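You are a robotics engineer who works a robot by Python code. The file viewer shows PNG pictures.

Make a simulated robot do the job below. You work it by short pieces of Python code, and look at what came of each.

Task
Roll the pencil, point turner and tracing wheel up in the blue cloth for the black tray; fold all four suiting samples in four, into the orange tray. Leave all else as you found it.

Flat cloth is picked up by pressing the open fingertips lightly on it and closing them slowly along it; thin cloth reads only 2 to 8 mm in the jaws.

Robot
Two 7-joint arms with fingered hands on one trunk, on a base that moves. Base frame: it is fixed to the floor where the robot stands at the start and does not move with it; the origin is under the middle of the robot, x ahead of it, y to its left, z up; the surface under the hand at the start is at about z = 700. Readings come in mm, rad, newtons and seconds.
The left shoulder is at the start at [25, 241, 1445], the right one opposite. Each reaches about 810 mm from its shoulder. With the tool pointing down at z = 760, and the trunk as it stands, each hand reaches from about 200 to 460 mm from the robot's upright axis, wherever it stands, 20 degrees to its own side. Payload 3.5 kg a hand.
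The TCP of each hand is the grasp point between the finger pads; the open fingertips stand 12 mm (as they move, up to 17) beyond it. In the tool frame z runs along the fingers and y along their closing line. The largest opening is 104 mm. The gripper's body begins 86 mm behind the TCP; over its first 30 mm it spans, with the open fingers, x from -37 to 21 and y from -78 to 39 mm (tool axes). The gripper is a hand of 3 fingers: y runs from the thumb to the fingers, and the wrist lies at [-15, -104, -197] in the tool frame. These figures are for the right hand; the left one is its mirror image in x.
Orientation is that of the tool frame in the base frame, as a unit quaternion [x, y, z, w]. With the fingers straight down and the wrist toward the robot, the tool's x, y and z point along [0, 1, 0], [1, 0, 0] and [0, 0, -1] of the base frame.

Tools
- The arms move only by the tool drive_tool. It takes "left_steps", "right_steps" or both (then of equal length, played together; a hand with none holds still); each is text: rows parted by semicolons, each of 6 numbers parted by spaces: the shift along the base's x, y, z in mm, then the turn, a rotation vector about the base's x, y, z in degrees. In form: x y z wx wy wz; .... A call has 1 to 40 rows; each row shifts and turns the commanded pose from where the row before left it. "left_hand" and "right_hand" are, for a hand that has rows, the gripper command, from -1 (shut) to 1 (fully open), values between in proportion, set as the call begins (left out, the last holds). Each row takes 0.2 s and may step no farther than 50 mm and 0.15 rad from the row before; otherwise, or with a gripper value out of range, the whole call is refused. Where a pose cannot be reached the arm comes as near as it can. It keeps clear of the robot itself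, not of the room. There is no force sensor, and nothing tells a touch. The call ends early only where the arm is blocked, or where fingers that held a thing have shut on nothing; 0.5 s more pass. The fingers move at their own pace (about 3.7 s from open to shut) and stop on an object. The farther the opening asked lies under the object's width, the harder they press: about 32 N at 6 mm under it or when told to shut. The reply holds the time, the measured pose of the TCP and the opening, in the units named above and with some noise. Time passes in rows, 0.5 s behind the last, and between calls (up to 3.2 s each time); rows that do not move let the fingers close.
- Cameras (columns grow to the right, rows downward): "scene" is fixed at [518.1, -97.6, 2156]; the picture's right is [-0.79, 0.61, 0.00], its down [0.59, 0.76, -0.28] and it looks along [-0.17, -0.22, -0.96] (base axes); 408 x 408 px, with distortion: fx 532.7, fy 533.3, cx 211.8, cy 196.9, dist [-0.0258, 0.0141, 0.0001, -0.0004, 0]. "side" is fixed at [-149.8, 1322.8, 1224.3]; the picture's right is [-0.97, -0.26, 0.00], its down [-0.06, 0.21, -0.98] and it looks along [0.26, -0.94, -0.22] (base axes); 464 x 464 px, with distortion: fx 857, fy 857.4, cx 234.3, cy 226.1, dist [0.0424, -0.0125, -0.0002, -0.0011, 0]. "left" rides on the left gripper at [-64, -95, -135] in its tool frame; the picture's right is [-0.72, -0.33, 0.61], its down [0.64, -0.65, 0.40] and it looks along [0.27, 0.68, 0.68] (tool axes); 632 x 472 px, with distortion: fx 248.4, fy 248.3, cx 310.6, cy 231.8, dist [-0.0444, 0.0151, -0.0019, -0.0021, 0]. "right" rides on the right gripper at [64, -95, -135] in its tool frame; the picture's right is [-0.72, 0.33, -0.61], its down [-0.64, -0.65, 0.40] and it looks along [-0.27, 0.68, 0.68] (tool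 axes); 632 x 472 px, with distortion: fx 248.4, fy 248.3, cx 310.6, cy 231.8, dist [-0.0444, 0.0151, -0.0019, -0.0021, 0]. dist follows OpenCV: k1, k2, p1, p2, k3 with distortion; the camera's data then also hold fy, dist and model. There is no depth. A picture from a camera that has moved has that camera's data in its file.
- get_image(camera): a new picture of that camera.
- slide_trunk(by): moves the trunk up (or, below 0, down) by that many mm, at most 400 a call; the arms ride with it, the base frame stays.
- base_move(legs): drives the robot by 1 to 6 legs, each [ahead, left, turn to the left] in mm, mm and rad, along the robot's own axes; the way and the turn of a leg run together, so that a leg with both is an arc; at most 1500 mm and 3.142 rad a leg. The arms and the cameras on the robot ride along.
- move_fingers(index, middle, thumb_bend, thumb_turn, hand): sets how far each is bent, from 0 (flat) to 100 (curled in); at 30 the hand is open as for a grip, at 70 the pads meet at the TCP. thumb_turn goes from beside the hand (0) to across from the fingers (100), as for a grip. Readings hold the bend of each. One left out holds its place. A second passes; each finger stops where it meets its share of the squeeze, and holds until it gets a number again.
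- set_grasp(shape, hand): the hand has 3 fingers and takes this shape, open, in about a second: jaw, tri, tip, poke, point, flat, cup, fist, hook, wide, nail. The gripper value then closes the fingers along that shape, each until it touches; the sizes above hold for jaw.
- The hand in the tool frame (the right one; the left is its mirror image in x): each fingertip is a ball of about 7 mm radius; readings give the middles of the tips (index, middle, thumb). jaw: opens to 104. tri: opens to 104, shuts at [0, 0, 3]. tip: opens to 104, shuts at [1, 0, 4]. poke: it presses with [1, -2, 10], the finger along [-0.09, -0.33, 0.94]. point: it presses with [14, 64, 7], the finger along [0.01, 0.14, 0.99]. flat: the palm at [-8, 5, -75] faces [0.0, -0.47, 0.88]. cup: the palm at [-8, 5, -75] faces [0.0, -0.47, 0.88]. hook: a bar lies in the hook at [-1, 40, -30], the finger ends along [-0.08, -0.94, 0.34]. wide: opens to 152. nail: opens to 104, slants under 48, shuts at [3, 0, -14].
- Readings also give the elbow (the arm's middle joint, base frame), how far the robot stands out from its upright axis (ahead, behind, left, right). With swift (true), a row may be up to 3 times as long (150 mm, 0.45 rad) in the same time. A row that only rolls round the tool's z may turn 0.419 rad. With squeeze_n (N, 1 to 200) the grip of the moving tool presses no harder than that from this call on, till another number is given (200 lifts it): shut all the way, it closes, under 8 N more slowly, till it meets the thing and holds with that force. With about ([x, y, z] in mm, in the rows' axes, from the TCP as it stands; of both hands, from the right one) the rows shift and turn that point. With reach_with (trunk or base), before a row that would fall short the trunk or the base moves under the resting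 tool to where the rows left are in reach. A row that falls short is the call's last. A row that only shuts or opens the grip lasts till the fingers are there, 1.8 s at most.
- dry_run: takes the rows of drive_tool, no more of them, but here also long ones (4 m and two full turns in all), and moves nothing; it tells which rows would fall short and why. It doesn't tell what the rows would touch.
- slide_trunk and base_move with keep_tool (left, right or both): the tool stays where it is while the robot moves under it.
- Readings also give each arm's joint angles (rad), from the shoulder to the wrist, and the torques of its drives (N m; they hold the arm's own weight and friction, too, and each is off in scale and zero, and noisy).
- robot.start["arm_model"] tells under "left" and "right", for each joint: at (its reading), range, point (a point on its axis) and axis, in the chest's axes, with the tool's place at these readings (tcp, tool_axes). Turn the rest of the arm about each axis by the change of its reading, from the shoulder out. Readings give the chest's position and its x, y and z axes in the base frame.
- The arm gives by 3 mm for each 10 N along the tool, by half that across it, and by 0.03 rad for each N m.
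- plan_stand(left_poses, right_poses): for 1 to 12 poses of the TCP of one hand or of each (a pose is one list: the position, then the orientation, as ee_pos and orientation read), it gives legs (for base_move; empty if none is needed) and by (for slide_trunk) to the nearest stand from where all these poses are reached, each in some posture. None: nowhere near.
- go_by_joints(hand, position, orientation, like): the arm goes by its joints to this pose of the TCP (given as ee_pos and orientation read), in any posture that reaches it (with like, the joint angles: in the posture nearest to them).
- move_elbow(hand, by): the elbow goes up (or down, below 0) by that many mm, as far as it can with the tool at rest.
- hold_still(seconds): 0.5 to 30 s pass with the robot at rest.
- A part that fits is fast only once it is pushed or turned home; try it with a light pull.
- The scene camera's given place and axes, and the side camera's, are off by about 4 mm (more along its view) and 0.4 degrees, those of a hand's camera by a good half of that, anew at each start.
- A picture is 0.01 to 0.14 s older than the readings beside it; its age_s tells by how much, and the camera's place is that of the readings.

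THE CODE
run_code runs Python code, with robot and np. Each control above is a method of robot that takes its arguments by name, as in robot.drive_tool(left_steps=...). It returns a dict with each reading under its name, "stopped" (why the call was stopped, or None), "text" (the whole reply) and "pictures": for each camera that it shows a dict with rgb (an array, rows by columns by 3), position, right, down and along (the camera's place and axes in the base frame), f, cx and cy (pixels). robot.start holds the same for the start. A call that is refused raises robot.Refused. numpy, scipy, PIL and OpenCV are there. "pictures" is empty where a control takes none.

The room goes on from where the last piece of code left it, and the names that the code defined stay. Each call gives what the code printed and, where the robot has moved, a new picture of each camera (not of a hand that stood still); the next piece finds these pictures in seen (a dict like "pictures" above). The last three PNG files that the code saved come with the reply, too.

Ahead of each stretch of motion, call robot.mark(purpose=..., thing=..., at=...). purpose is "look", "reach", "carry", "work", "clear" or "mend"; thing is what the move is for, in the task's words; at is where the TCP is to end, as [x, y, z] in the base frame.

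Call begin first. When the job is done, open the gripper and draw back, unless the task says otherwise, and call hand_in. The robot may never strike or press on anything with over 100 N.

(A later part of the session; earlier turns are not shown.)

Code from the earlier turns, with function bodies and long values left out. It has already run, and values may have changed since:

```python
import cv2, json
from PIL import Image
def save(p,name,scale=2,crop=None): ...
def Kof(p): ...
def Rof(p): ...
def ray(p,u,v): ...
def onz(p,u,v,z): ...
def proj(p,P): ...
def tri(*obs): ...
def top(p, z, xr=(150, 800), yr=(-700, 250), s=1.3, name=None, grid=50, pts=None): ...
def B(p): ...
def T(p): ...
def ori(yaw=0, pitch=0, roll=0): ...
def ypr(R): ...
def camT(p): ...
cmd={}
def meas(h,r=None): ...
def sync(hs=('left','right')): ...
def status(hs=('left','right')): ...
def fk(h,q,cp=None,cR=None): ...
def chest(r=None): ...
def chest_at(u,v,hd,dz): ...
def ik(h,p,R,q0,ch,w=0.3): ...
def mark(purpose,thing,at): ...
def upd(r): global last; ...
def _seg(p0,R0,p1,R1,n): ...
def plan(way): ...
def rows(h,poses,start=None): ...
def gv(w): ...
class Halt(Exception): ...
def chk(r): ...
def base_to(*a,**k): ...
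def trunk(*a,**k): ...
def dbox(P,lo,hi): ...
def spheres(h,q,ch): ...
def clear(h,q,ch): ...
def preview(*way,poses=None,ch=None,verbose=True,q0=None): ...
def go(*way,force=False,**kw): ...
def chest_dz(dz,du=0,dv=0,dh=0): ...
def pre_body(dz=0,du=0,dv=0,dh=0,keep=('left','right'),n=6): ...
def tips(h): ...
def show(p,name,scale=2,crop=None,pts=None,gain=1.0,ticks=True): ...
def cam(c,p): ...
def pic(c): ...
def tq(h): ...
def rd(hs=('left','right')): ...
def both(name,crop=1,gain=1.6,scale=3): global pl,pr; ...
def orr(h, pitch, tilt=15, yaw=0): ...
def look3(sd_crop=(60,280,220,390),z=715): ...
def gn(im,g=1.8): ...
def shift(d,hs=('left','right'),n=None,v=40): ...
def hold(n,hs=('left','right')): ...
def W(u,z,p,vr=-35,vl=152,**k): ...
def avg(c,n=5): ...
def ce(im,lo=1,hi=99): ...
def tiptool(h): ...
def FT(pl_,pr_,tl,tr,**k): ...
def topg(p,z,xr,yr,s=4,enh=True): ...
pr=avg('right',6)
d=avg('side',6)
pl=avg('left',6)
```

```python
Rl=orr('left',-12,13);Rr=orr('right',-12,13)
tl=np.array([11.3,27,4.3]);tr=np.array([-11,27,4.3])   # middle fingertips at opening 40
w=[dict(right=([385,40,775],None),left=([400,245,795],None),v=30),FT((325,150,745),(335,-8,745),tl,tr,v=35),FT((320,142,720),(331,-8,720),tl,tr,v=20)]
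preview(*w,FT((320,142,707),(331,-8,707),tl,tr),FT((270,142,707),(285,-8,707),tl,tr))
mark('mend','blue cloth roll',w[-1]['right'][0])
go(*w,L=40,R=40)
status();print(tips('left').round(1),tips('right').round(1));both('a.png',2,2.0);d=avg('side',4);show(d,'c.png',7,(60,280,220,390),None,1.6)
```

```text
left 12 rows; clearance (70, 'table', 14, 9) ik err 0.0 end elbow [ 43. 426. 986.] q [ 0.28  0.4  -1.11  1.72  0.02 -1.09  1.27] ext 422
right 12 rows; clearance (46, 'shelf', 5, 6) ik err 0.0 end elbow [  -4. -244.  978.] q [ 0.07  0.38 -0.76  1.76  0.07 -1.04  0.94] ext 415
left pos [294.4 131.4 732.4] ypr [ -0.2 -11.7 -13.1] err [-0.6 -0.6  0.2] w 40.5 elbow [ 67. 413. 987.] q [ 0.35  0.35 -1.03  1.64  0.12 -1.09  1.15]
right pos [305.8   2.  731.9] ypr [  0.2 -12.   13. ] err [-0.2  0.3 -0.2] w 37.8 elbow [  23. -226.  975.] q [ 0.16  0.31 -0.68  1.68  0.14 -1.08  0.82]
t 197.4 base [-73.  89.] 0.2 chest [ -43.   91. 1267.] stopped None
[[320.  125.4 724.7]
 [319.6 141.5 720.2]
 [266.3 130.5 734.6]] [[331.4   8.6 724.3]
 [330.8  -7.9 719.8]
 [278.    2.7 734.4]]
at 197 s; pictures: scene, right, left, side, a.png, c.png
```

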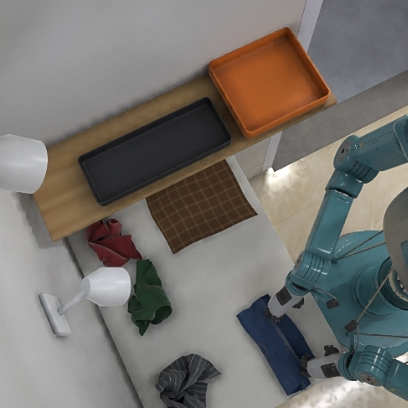

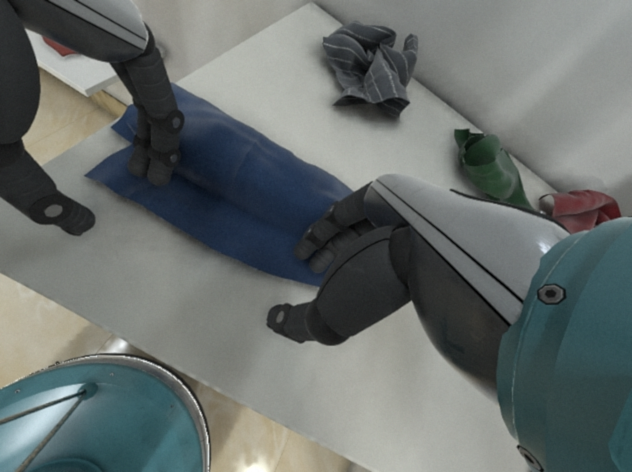

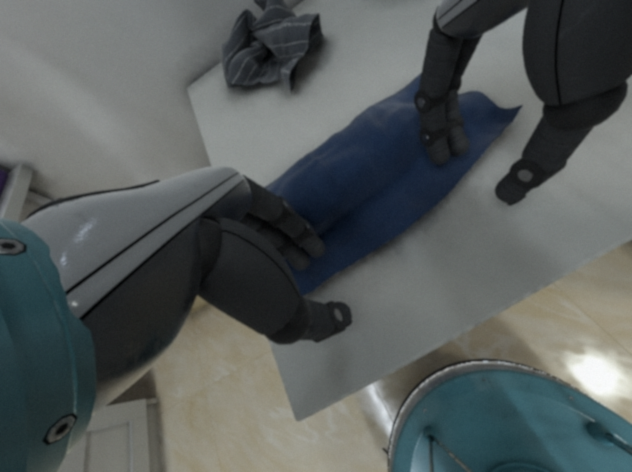

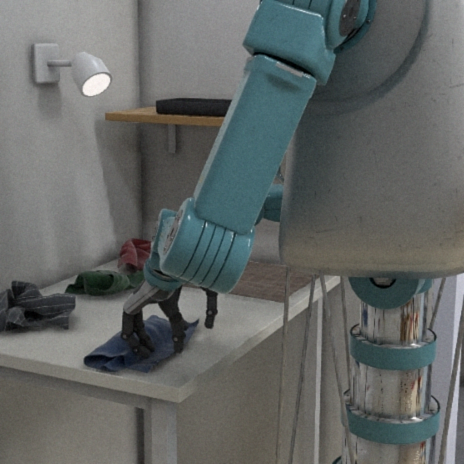

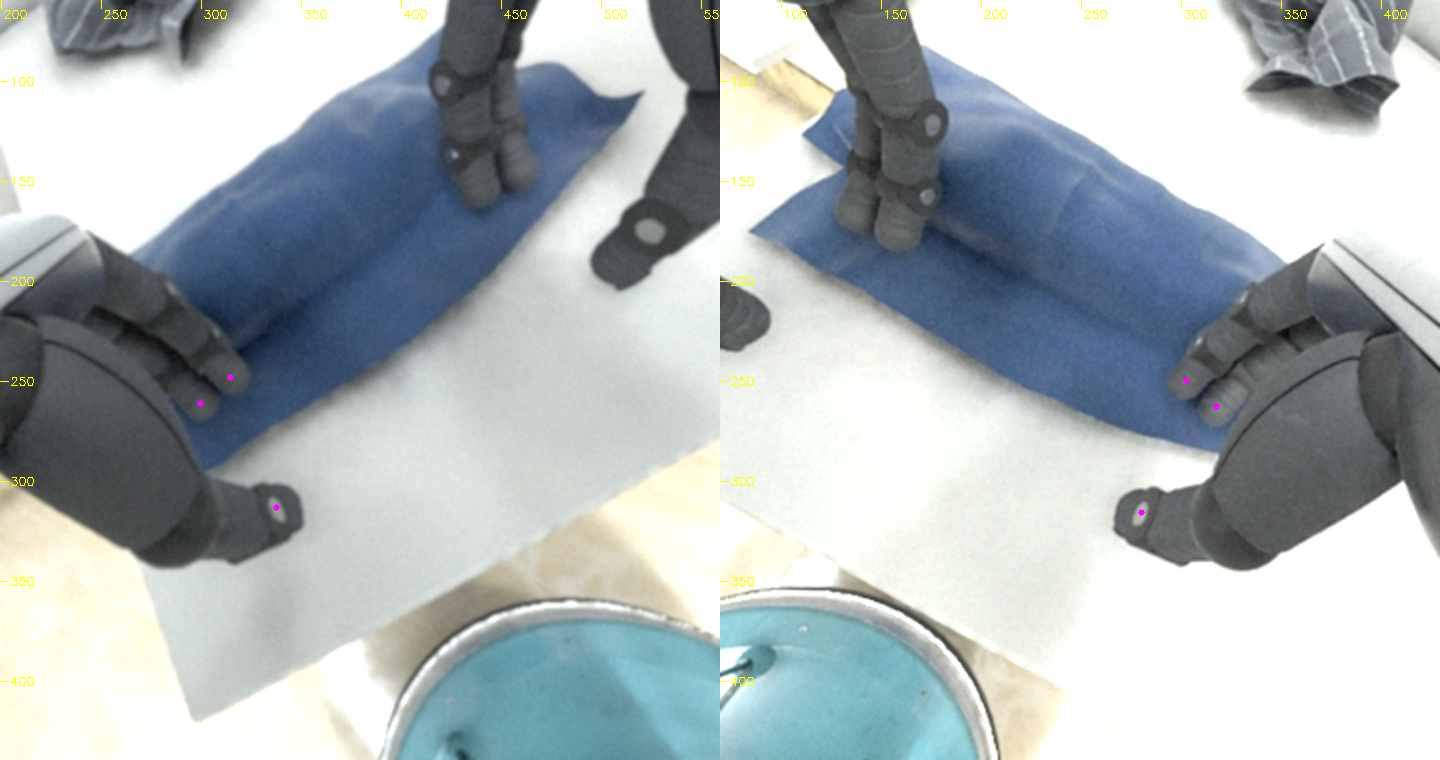

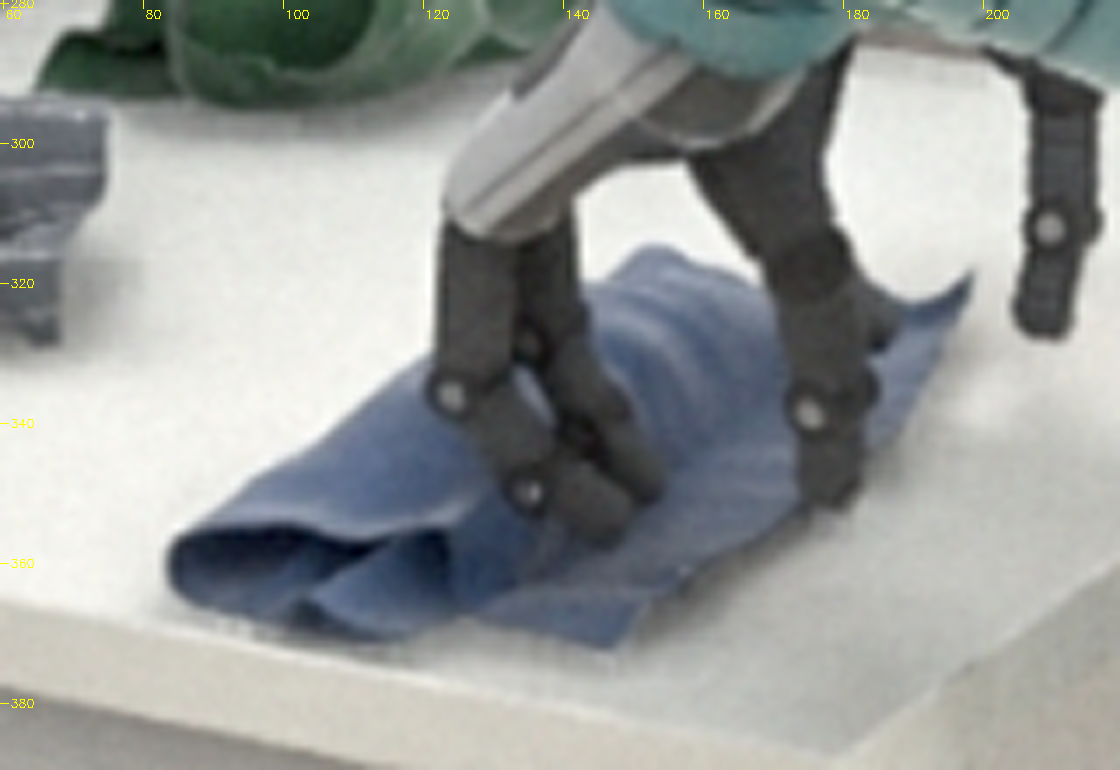

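```python
w=[FT((315,142,706.5),(328,-8,706.5),tl,tr,n=3),FT((283,144,706.5),(300,-9,706.5),tl,tr,n=5)]
go(*w)
status();both('a.png',2,2.0);d=avg('side',4);show(d,'c.png',7,(60,280,220,390),None,1.6)
Image.fromarray(topg(avg('scene',6),712,(240,460),(-90,210),3,1.6)).save('b.png')
```

```text
left pos [259.2 133.3 719.6] ypr [ -0.1 -11.8 -12.9] err [ 1.2 -0.7  0.9] w 40.2 elbow [ 40. 418. 983.] q [ 0.26  0.37 -1.04  1.69  0.03 -1.08  1.19]
right pos [276.    0.8 719.7] ypr [  0.1 -11.7  12.9] err [1.  0.1 1.1] w 38.6 elbow [  -1. -233.  975.] q [ 0.08  0.34 -0.7   1.72  0.09 -1.03  0.86]
t 199.5 base [-73.  89.] 0.2 chest [ -43.   91. 1267.] stopped None
at 200 s; pictures: scene, right, left, side, a.png, c.png, b.png
```

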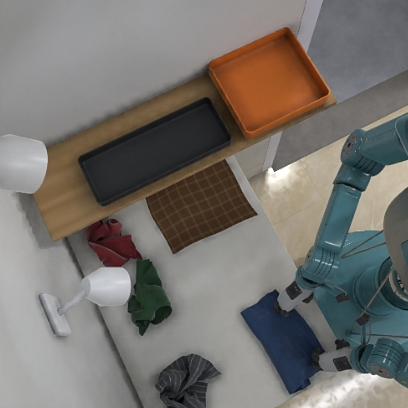

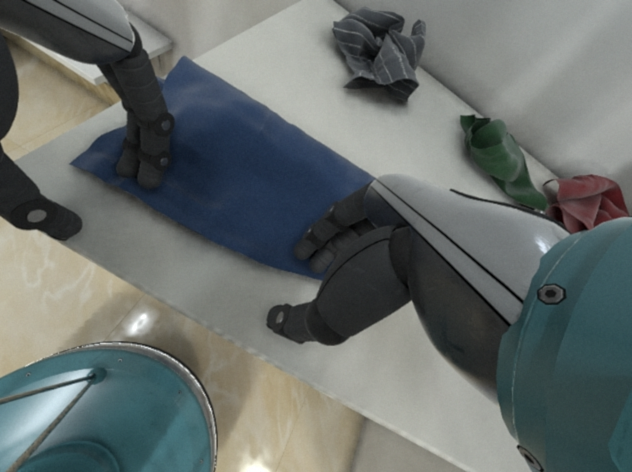

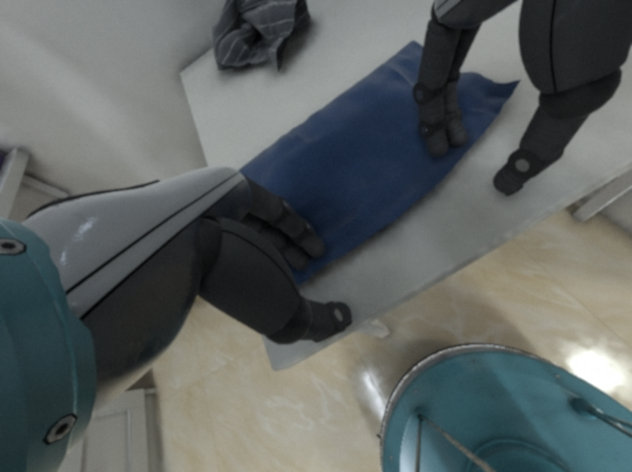

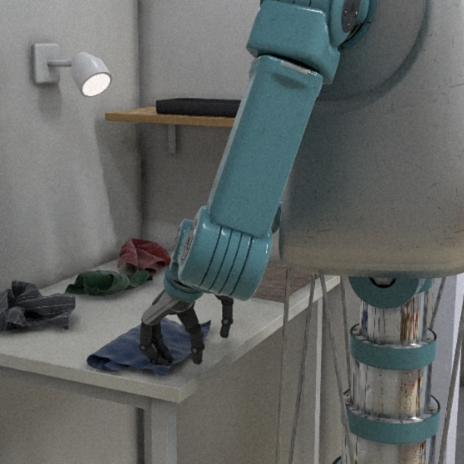

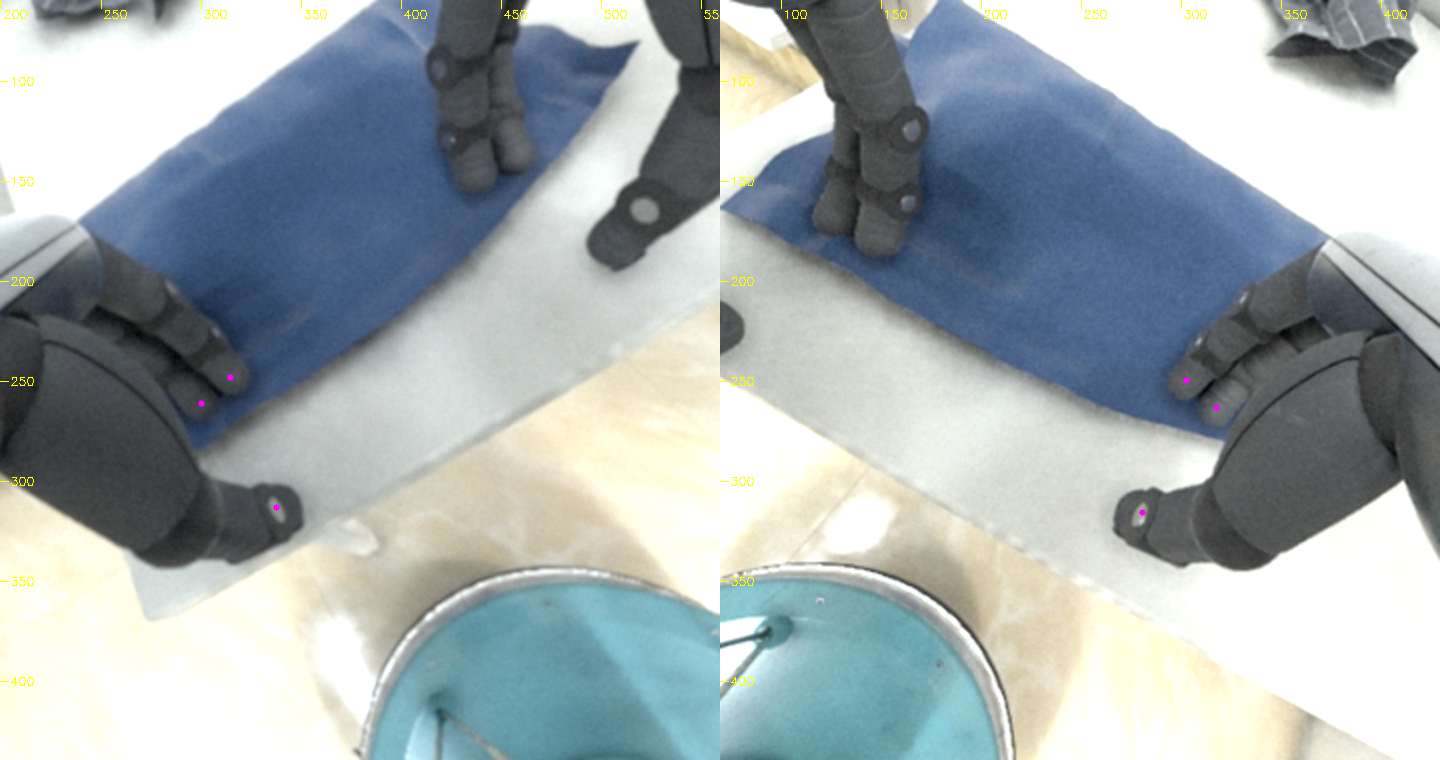

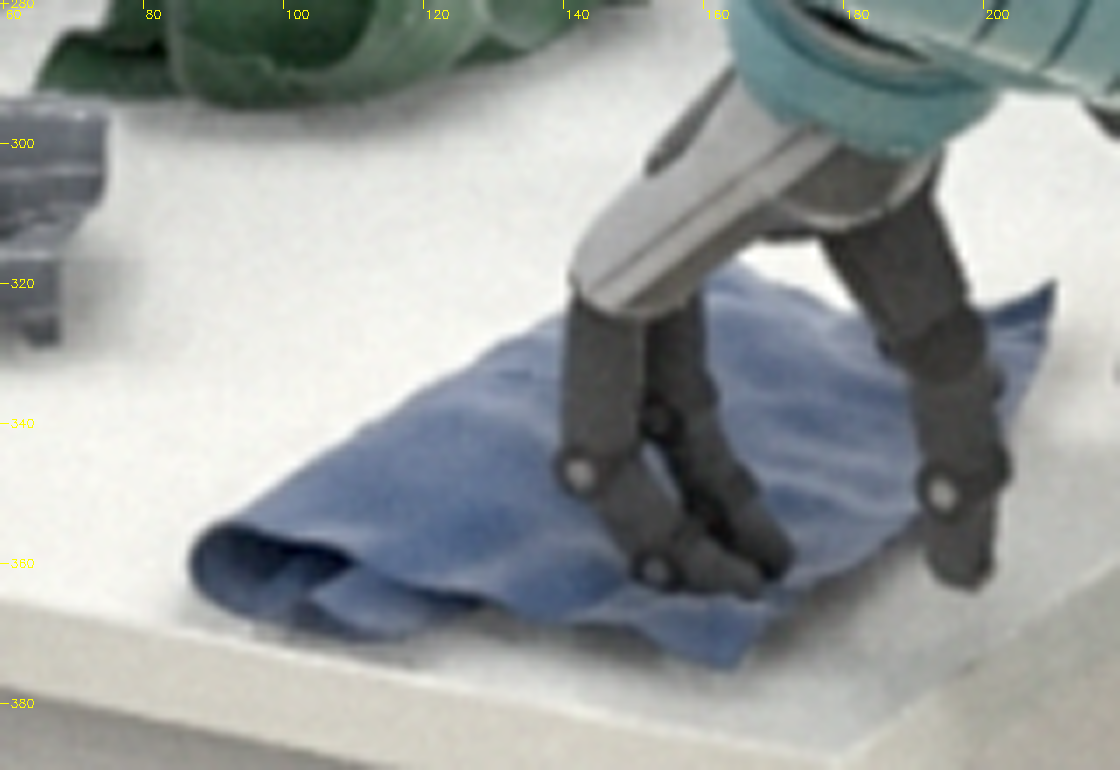

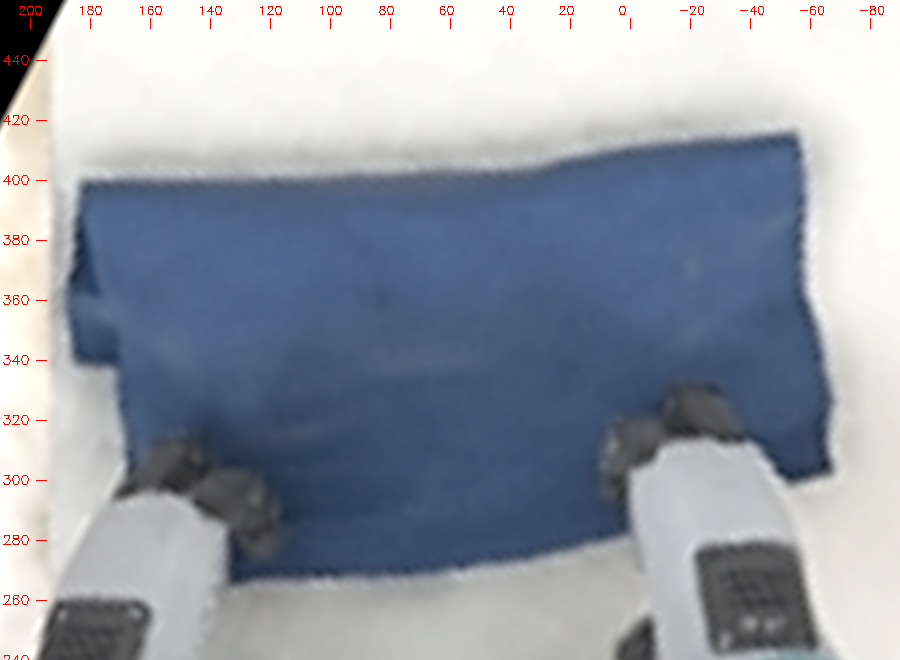

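```python
w=[FT((267,145,706.5),(280,-9,706.5),tl,tr,n=4)]
go(*w)
status();both('a.png',2,2.0);d=avg('side',6);show(d,'c.png',8,(70,300,210,385),None,1.8)
Image.fromarray(topg(avg('scene',6),712,(240,460),(-90,210),3,1.6)).save('b.png')
```

```text
left pos [242.4 134.6 719.8] ypr [ -0.1 -11.8 -12.9] err [ 0.4 -0.4  1.1] w 40.5 elbow [ 29. 423. 982.] q [ 0.22  0.39 -1.04  1.74  0.   -1.09  1.21]
right pos [256.    1.1 720.4] ypr [  0.1 -11.7  12.9] err [1.  0.4 1.8] w 38.3 elbow [ -16. -238.  976.] q [ 0.03  0.36 -0.7   1.77  0.05 -1.04  0.88]
t 200.7 base [-73.  89.] 0.2 chest [ -43.   91. 1267.] stopped None
at 201 s; pictures: scene, right, left, side, a.png, c.png, b.png
```

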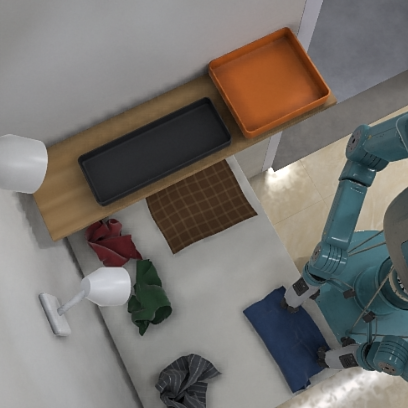

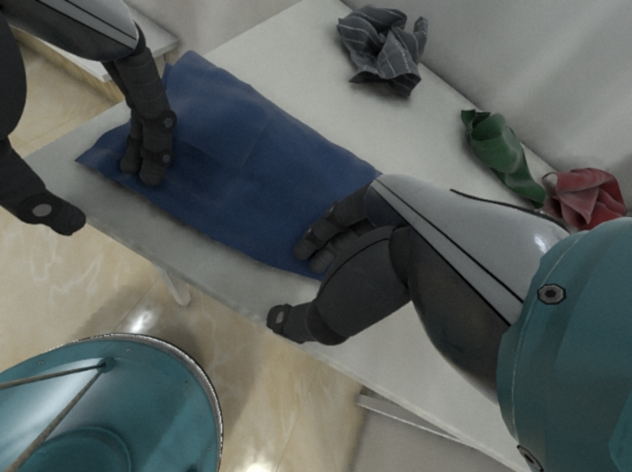

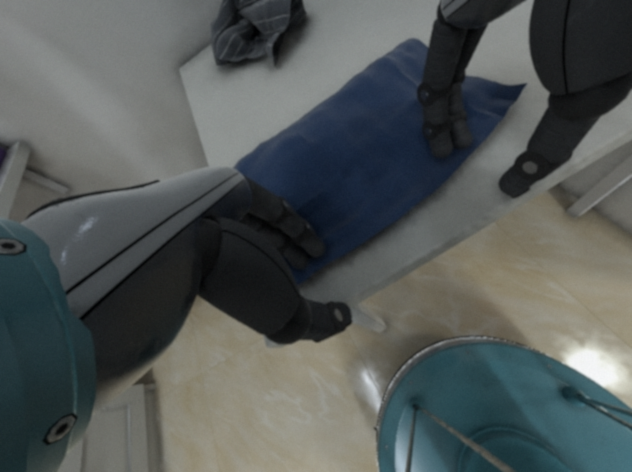

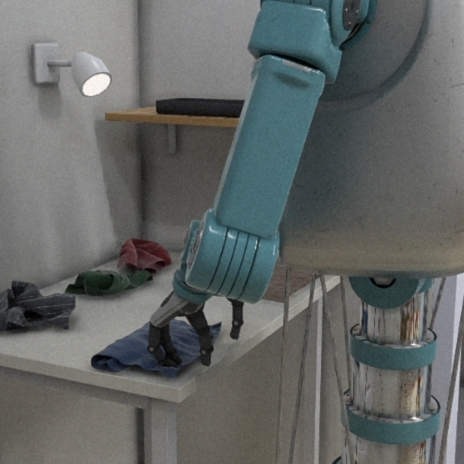

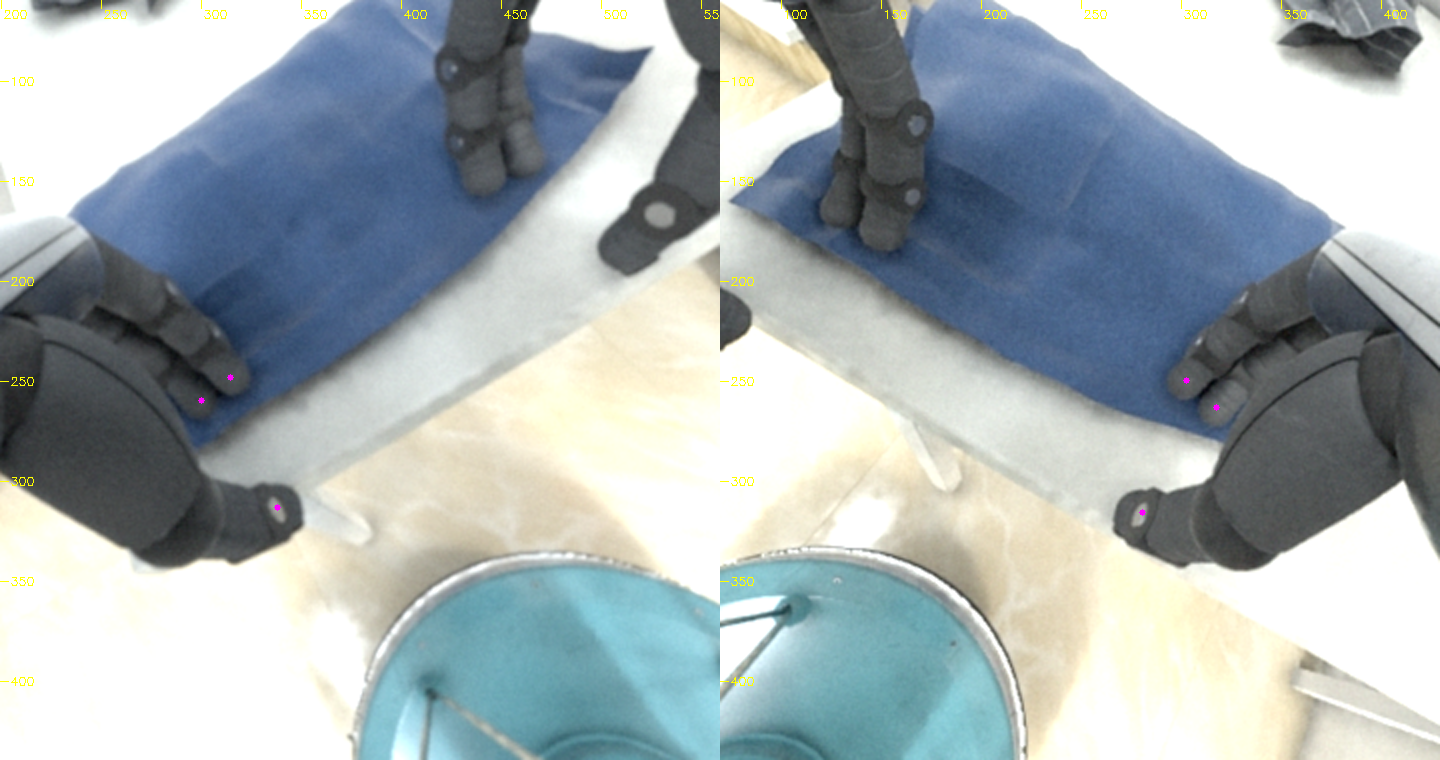

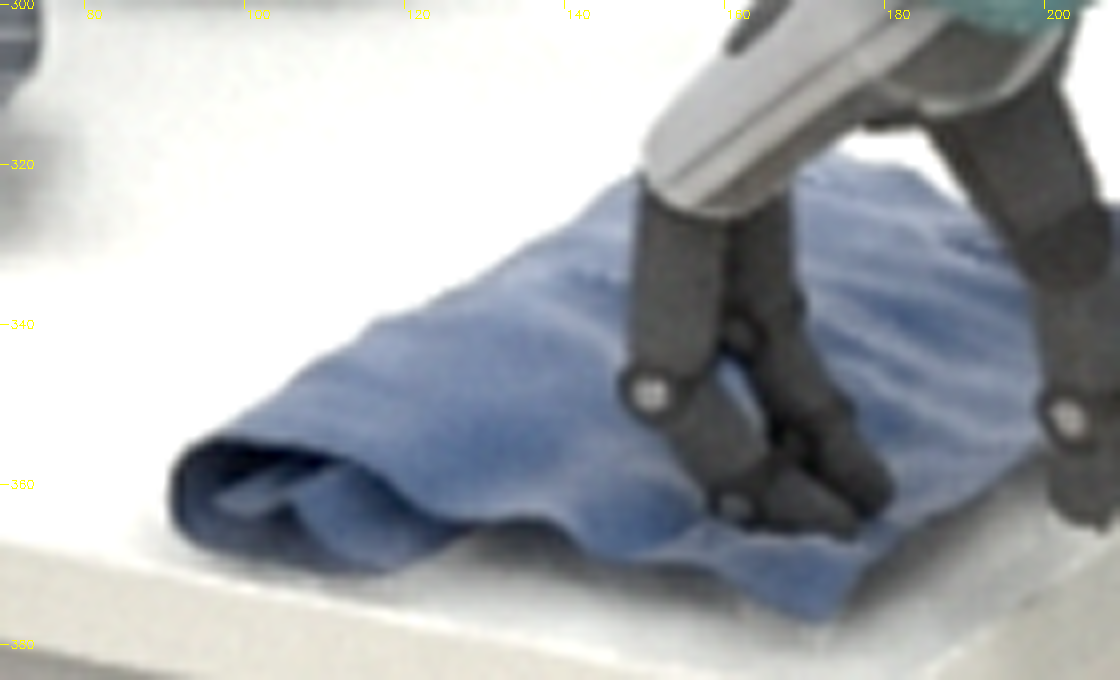

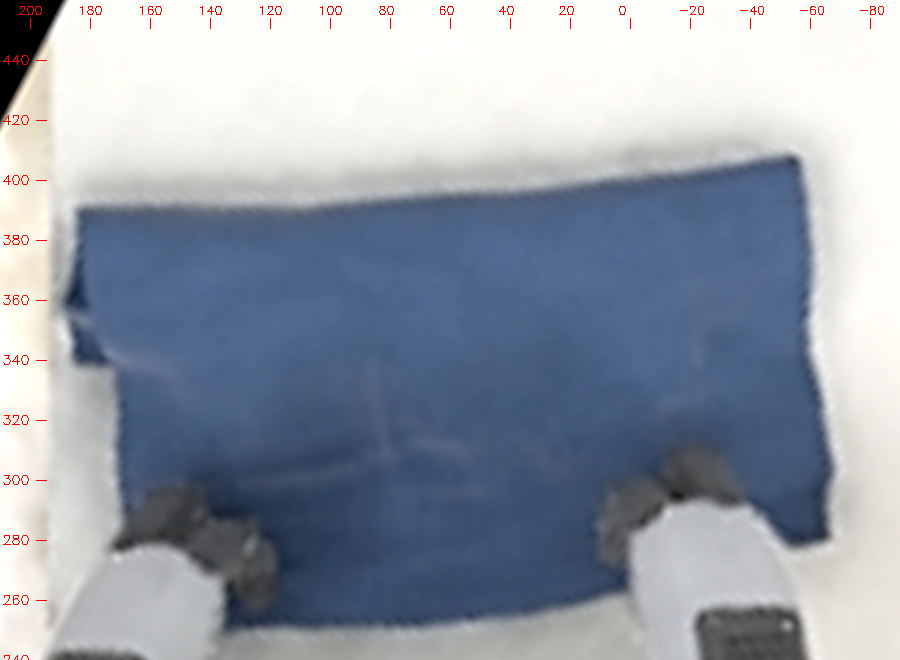

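```python
Rg=ori(4,0)
w=[dict(left=(cmd['left'][0]+[2,0,25],None),right=(cmd['right'][0]+[2,0,25],None),v=14),
   dict(left=([330,158,765],orr('left',-4,4,3)),right=([345,-28,765],orr('right',-4,4,3)),v=35),
   dict(left=([365,164,745],Rg),right=([381,-38,745],Rg),v=22)]
preview(*w)
mark('reach','blue cloth roll',(381,-38,711))
go(*w,L=62,R=62)
status();print(tips('left').round(1),tips('right').round(1));both('a.png',2,2.0);d=avg('side',6);show(d,'c.png',8,(70,300,210,385),None,1.8)
Image.fromarray(np.vstack([topg(avg(c,4),710,(240,440),(-90,210),3) for c in('left','right')])).save('b.png')
```

```text
left 7 rows; clearance (82, 'table', 14, 0) ik err 0.0 end elbow [ 82. 383. 987.] q [ 0.39  0.25 -0.98  1.53 -0.18 -1.17  1.12] ext 459
right 7 rows; clearance (61, 'shelf', 5, 0) ik err 0.0 end elbow [  44. -210.  976.] q [ 0.23  0.26 -0.62  1.57 -0.08 -1.    0.64] ext 450
left pos [365.7 163.4 745.4] ypr [ 3.9  0.  -0.2] err [ 0.7 -0.6  0.4] w 59.7 elbow [ 94. 391. 993.] q [ 0.45  0.28 -1.06  1.53 -0.14 -1.18  1.18]
right pos [380.9 -37.6 745.1] ypr [ 4.1  0.  -0.2] err [-0.1  0.4  0.1] w 61.3 elbow [  58. -229.  985.] q [ 0.29  0.33 -0.74  1.58 -0.05 -1.01  0.76]
t 202.6 base [-73.  89.] 0.2 chest [ -43.   91. 1267.] stopped None
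[[403.7 160.4 741.1]
 [402.7 177.1 741. ]
 [327.  160.9 742.7]] [[417.4 -29.7 741.4]
 [420.2 -46.9 740.6]
 [342.  -40.3 742.1]]
at 203 s; pictures: scene, right, left, side, a.png, c.png, b.png
```

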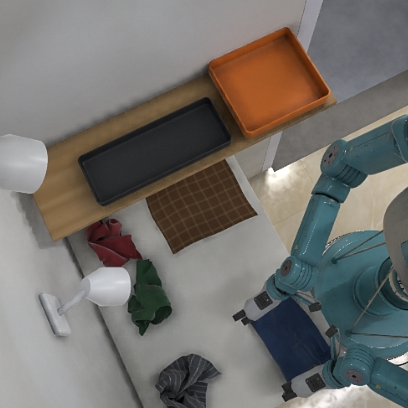

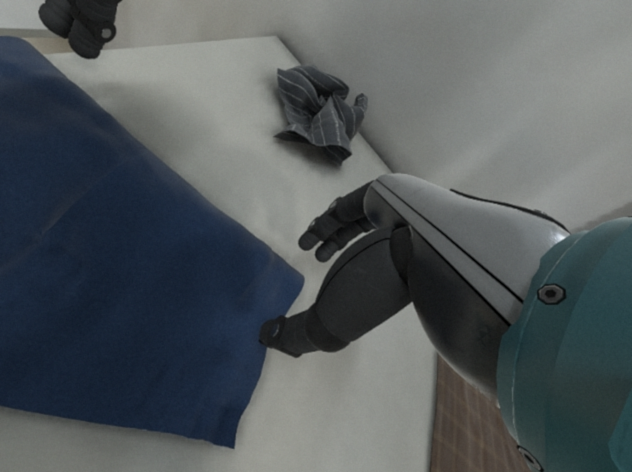

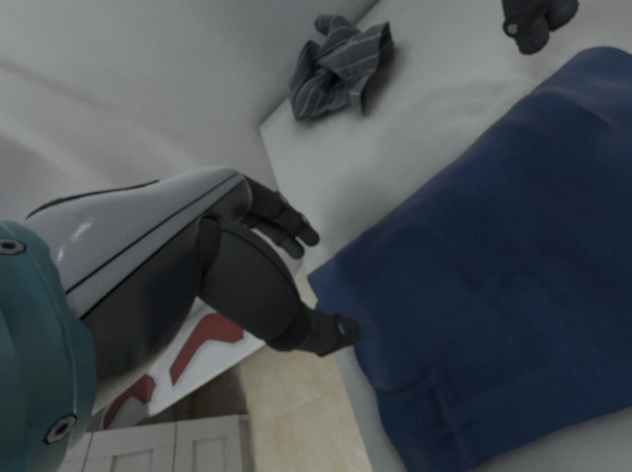

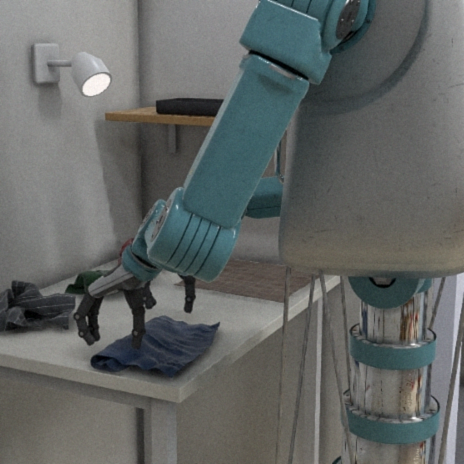

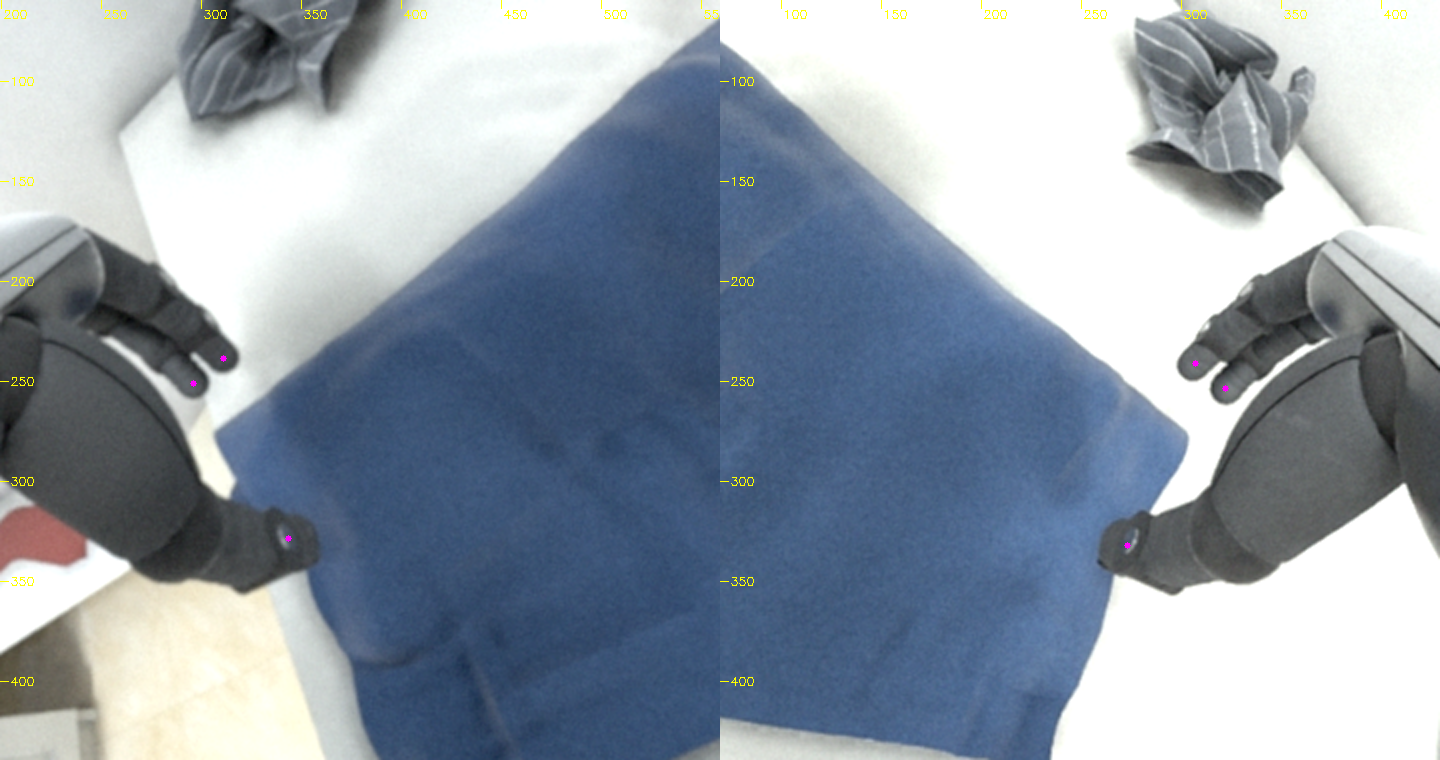

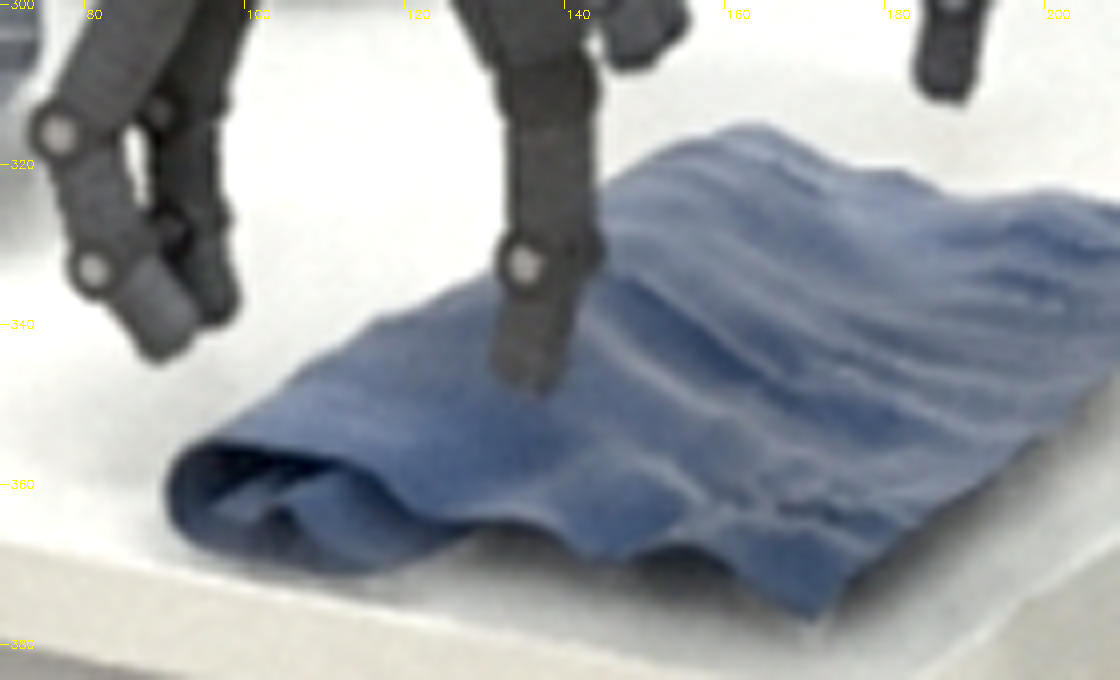

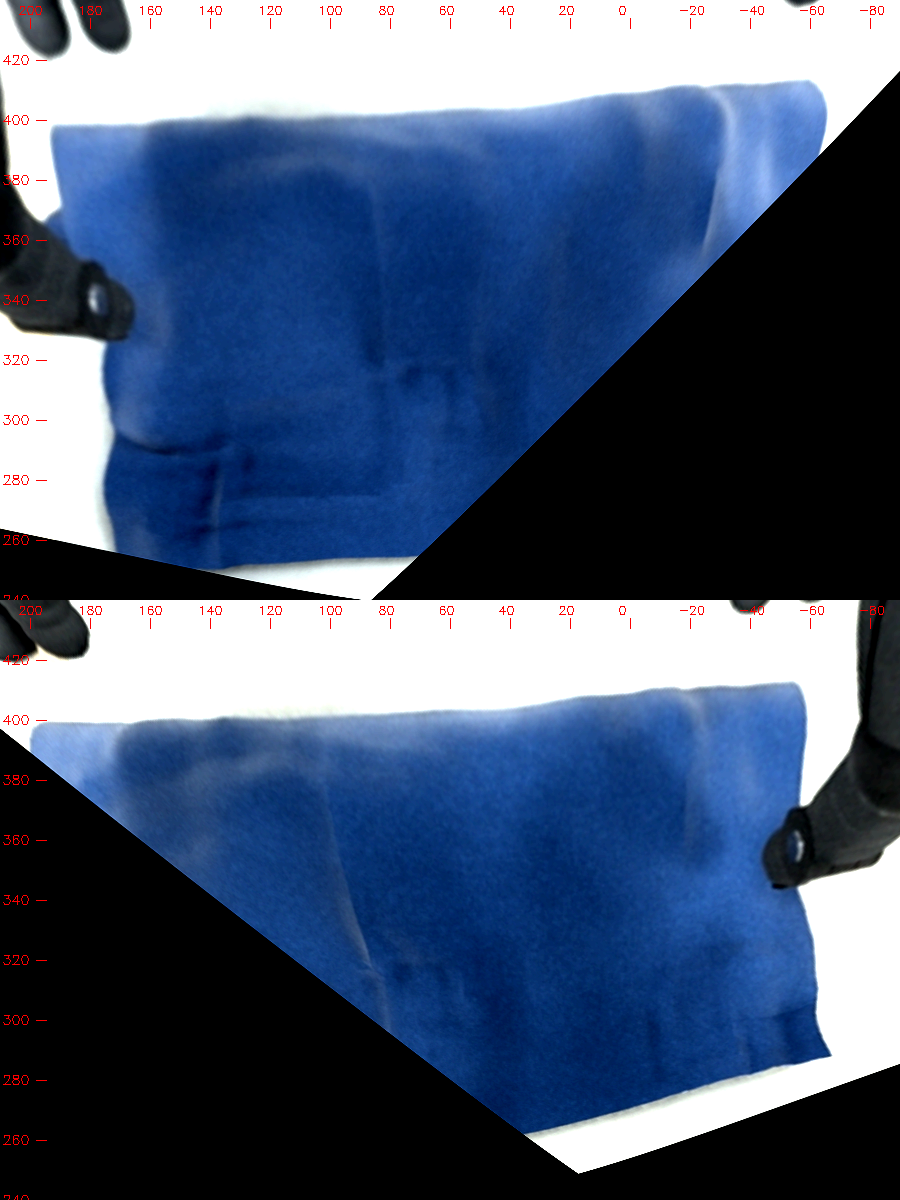

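```python
def W2(ul,ur,z,vl=164,vr=-39,R=None,**k): 
    R=R or Rg;return dict(left=([ul,vl,z],R),right=([ur,vr,z],R),**k)
go(W2(366,378,728,n=2),W2(366,378,711,n=4),L=70,R=76)
go(W2(366,381,710.8,n=4),L=40,R=42,squeeze_n=7)
status();d=avg('side',6);show(d,'c.png',8,(70,300,210,385),None,1.8);both('a.png',2,2.0)
```

```text
left pos [366.5 163.6 711.8] ypr [ 3.9  0.1 -0.2] err [ 0.5 -0.4  1. ] w 31.1 elbow [ 91. 380. 990.] q [ 0.44  0.24 -1.06  1.38 -0.18 -1.07  1.22]
right pos [381.1 -38.5 711.9] ypr [ 4.1 -0.   0. ] err [0.1 0.5 1.1] w 35.1 elbow [  58. -218.  982.] q [ 0.29  0.29 -0.74  1.44 -0.08 -0.89  0.78]
t 206.5 base [-73.  89.] 0.2 chest [ -43.   91. 1267.] stopped None
at 207 s; pictures: scene, right, left, side, c.png, a.png
```

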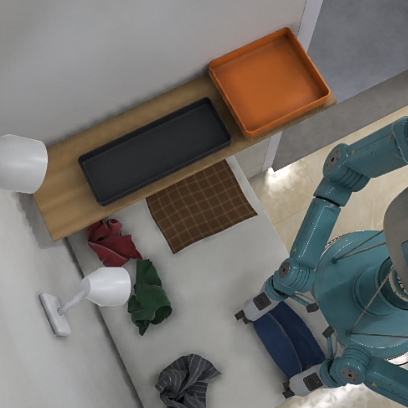

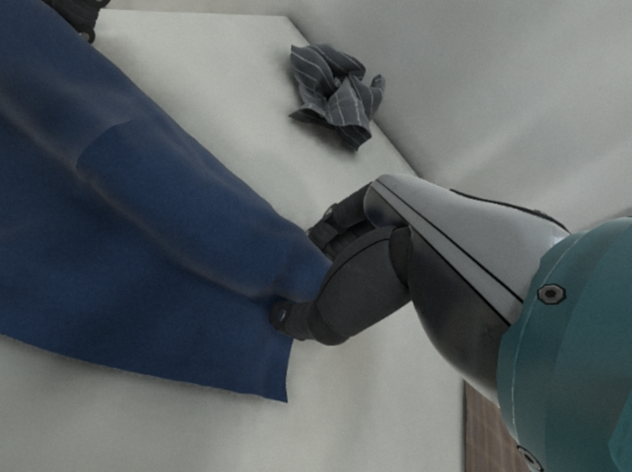

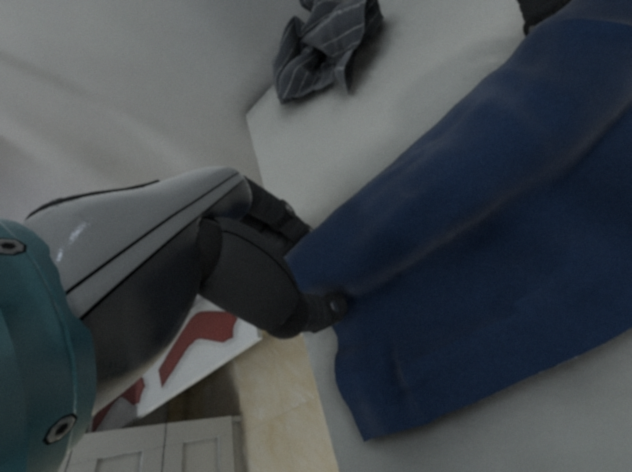

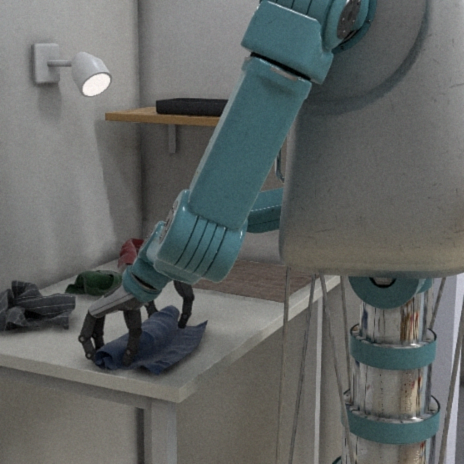

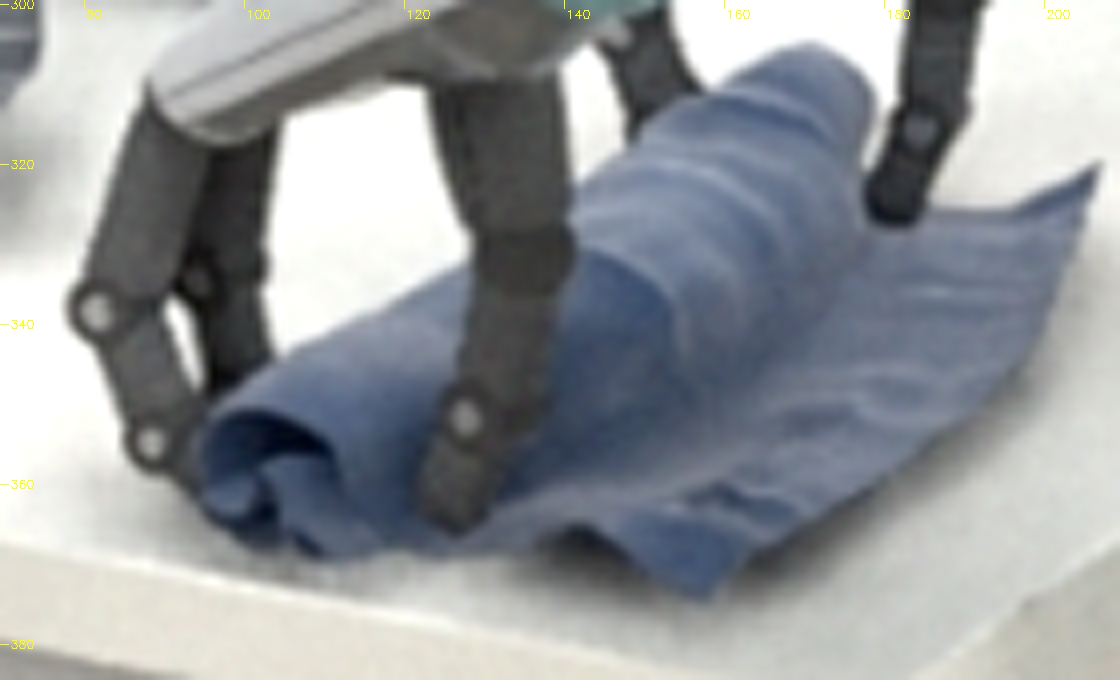

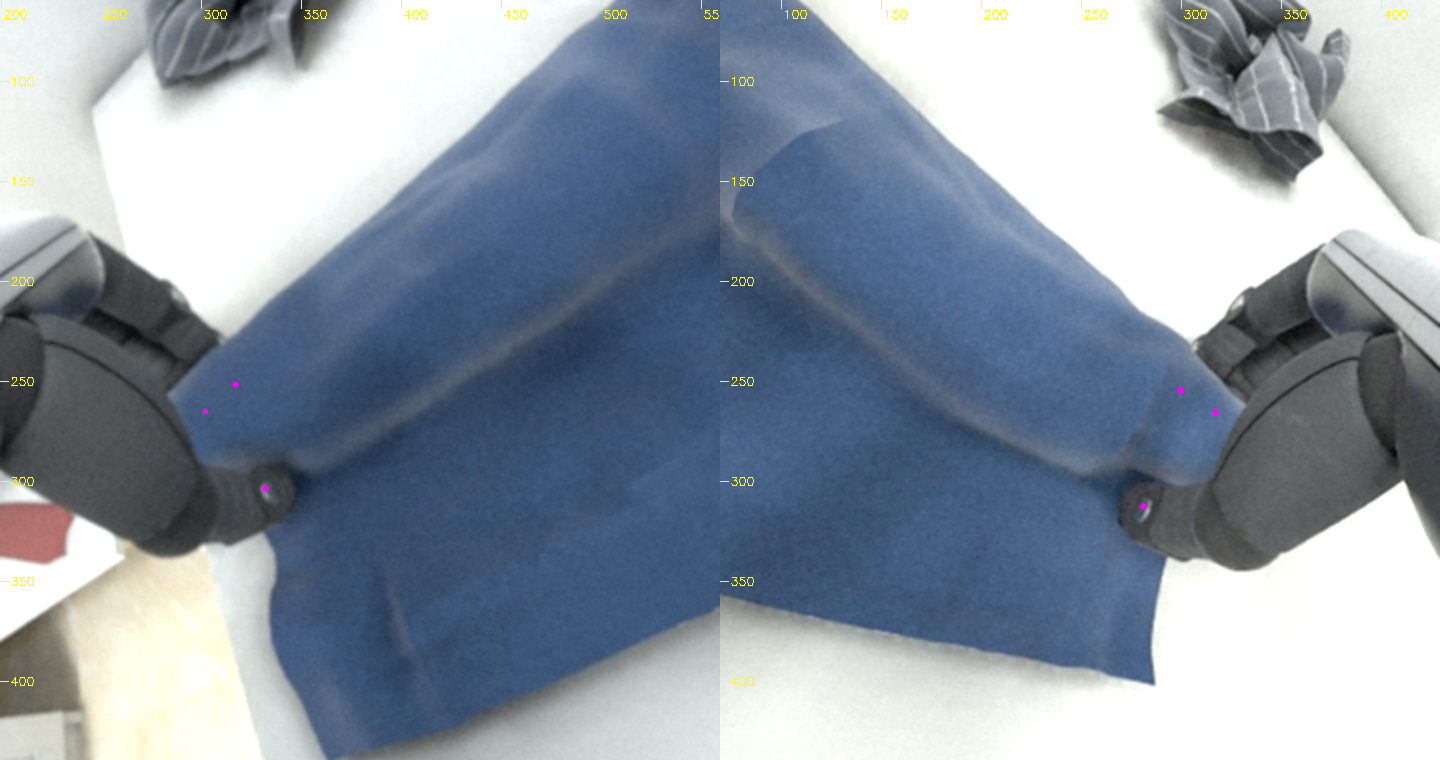

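```python
go(W2(366,381,711,n=6),L=0,R=0,squeeze_n=7)
status();print(tiptool('left').round(1),tiptool('right').round(1))
d=avg('side',6);show(d,'c.png',8,(70,300,210,385),None,1.8);both('a.png',2,2.0)
```

```text
left pos [366.4 163.7 711.5] ypr [ 3.9  0.1 -0.2] err [ 0.4 -0.3  0.5] w 19.7 elbow [ 91. 380. 990.] q [ 0.43  0.24 -1.06  1.38 -0.18 -1.07  1.22]
right pos [381.  -39.  711.1] ypr [ 4.1  0.1 -0.1] err [-0.   0.   0.1] w 18.1 elbow [  58. -218.  982.] q [ 0.29  0.29 -0.74  1.44 -0.09 -0.89  0.78]
t 208.2 base [-73.  89.] 0.2 chest [ -43.   91. 1267.] stopped None
[[-6.3 12.   3.5]
 [11.3 14.7  2.1]
 [ 0.2 -9.9  1. ]] [[  5.9  10.2   2.6]
 [-11.3  11.9   2.7]
 [  1.3 -11.3   0.8]]
at 208 s; pictures: scene, right, left, side, c.png, a.png
```

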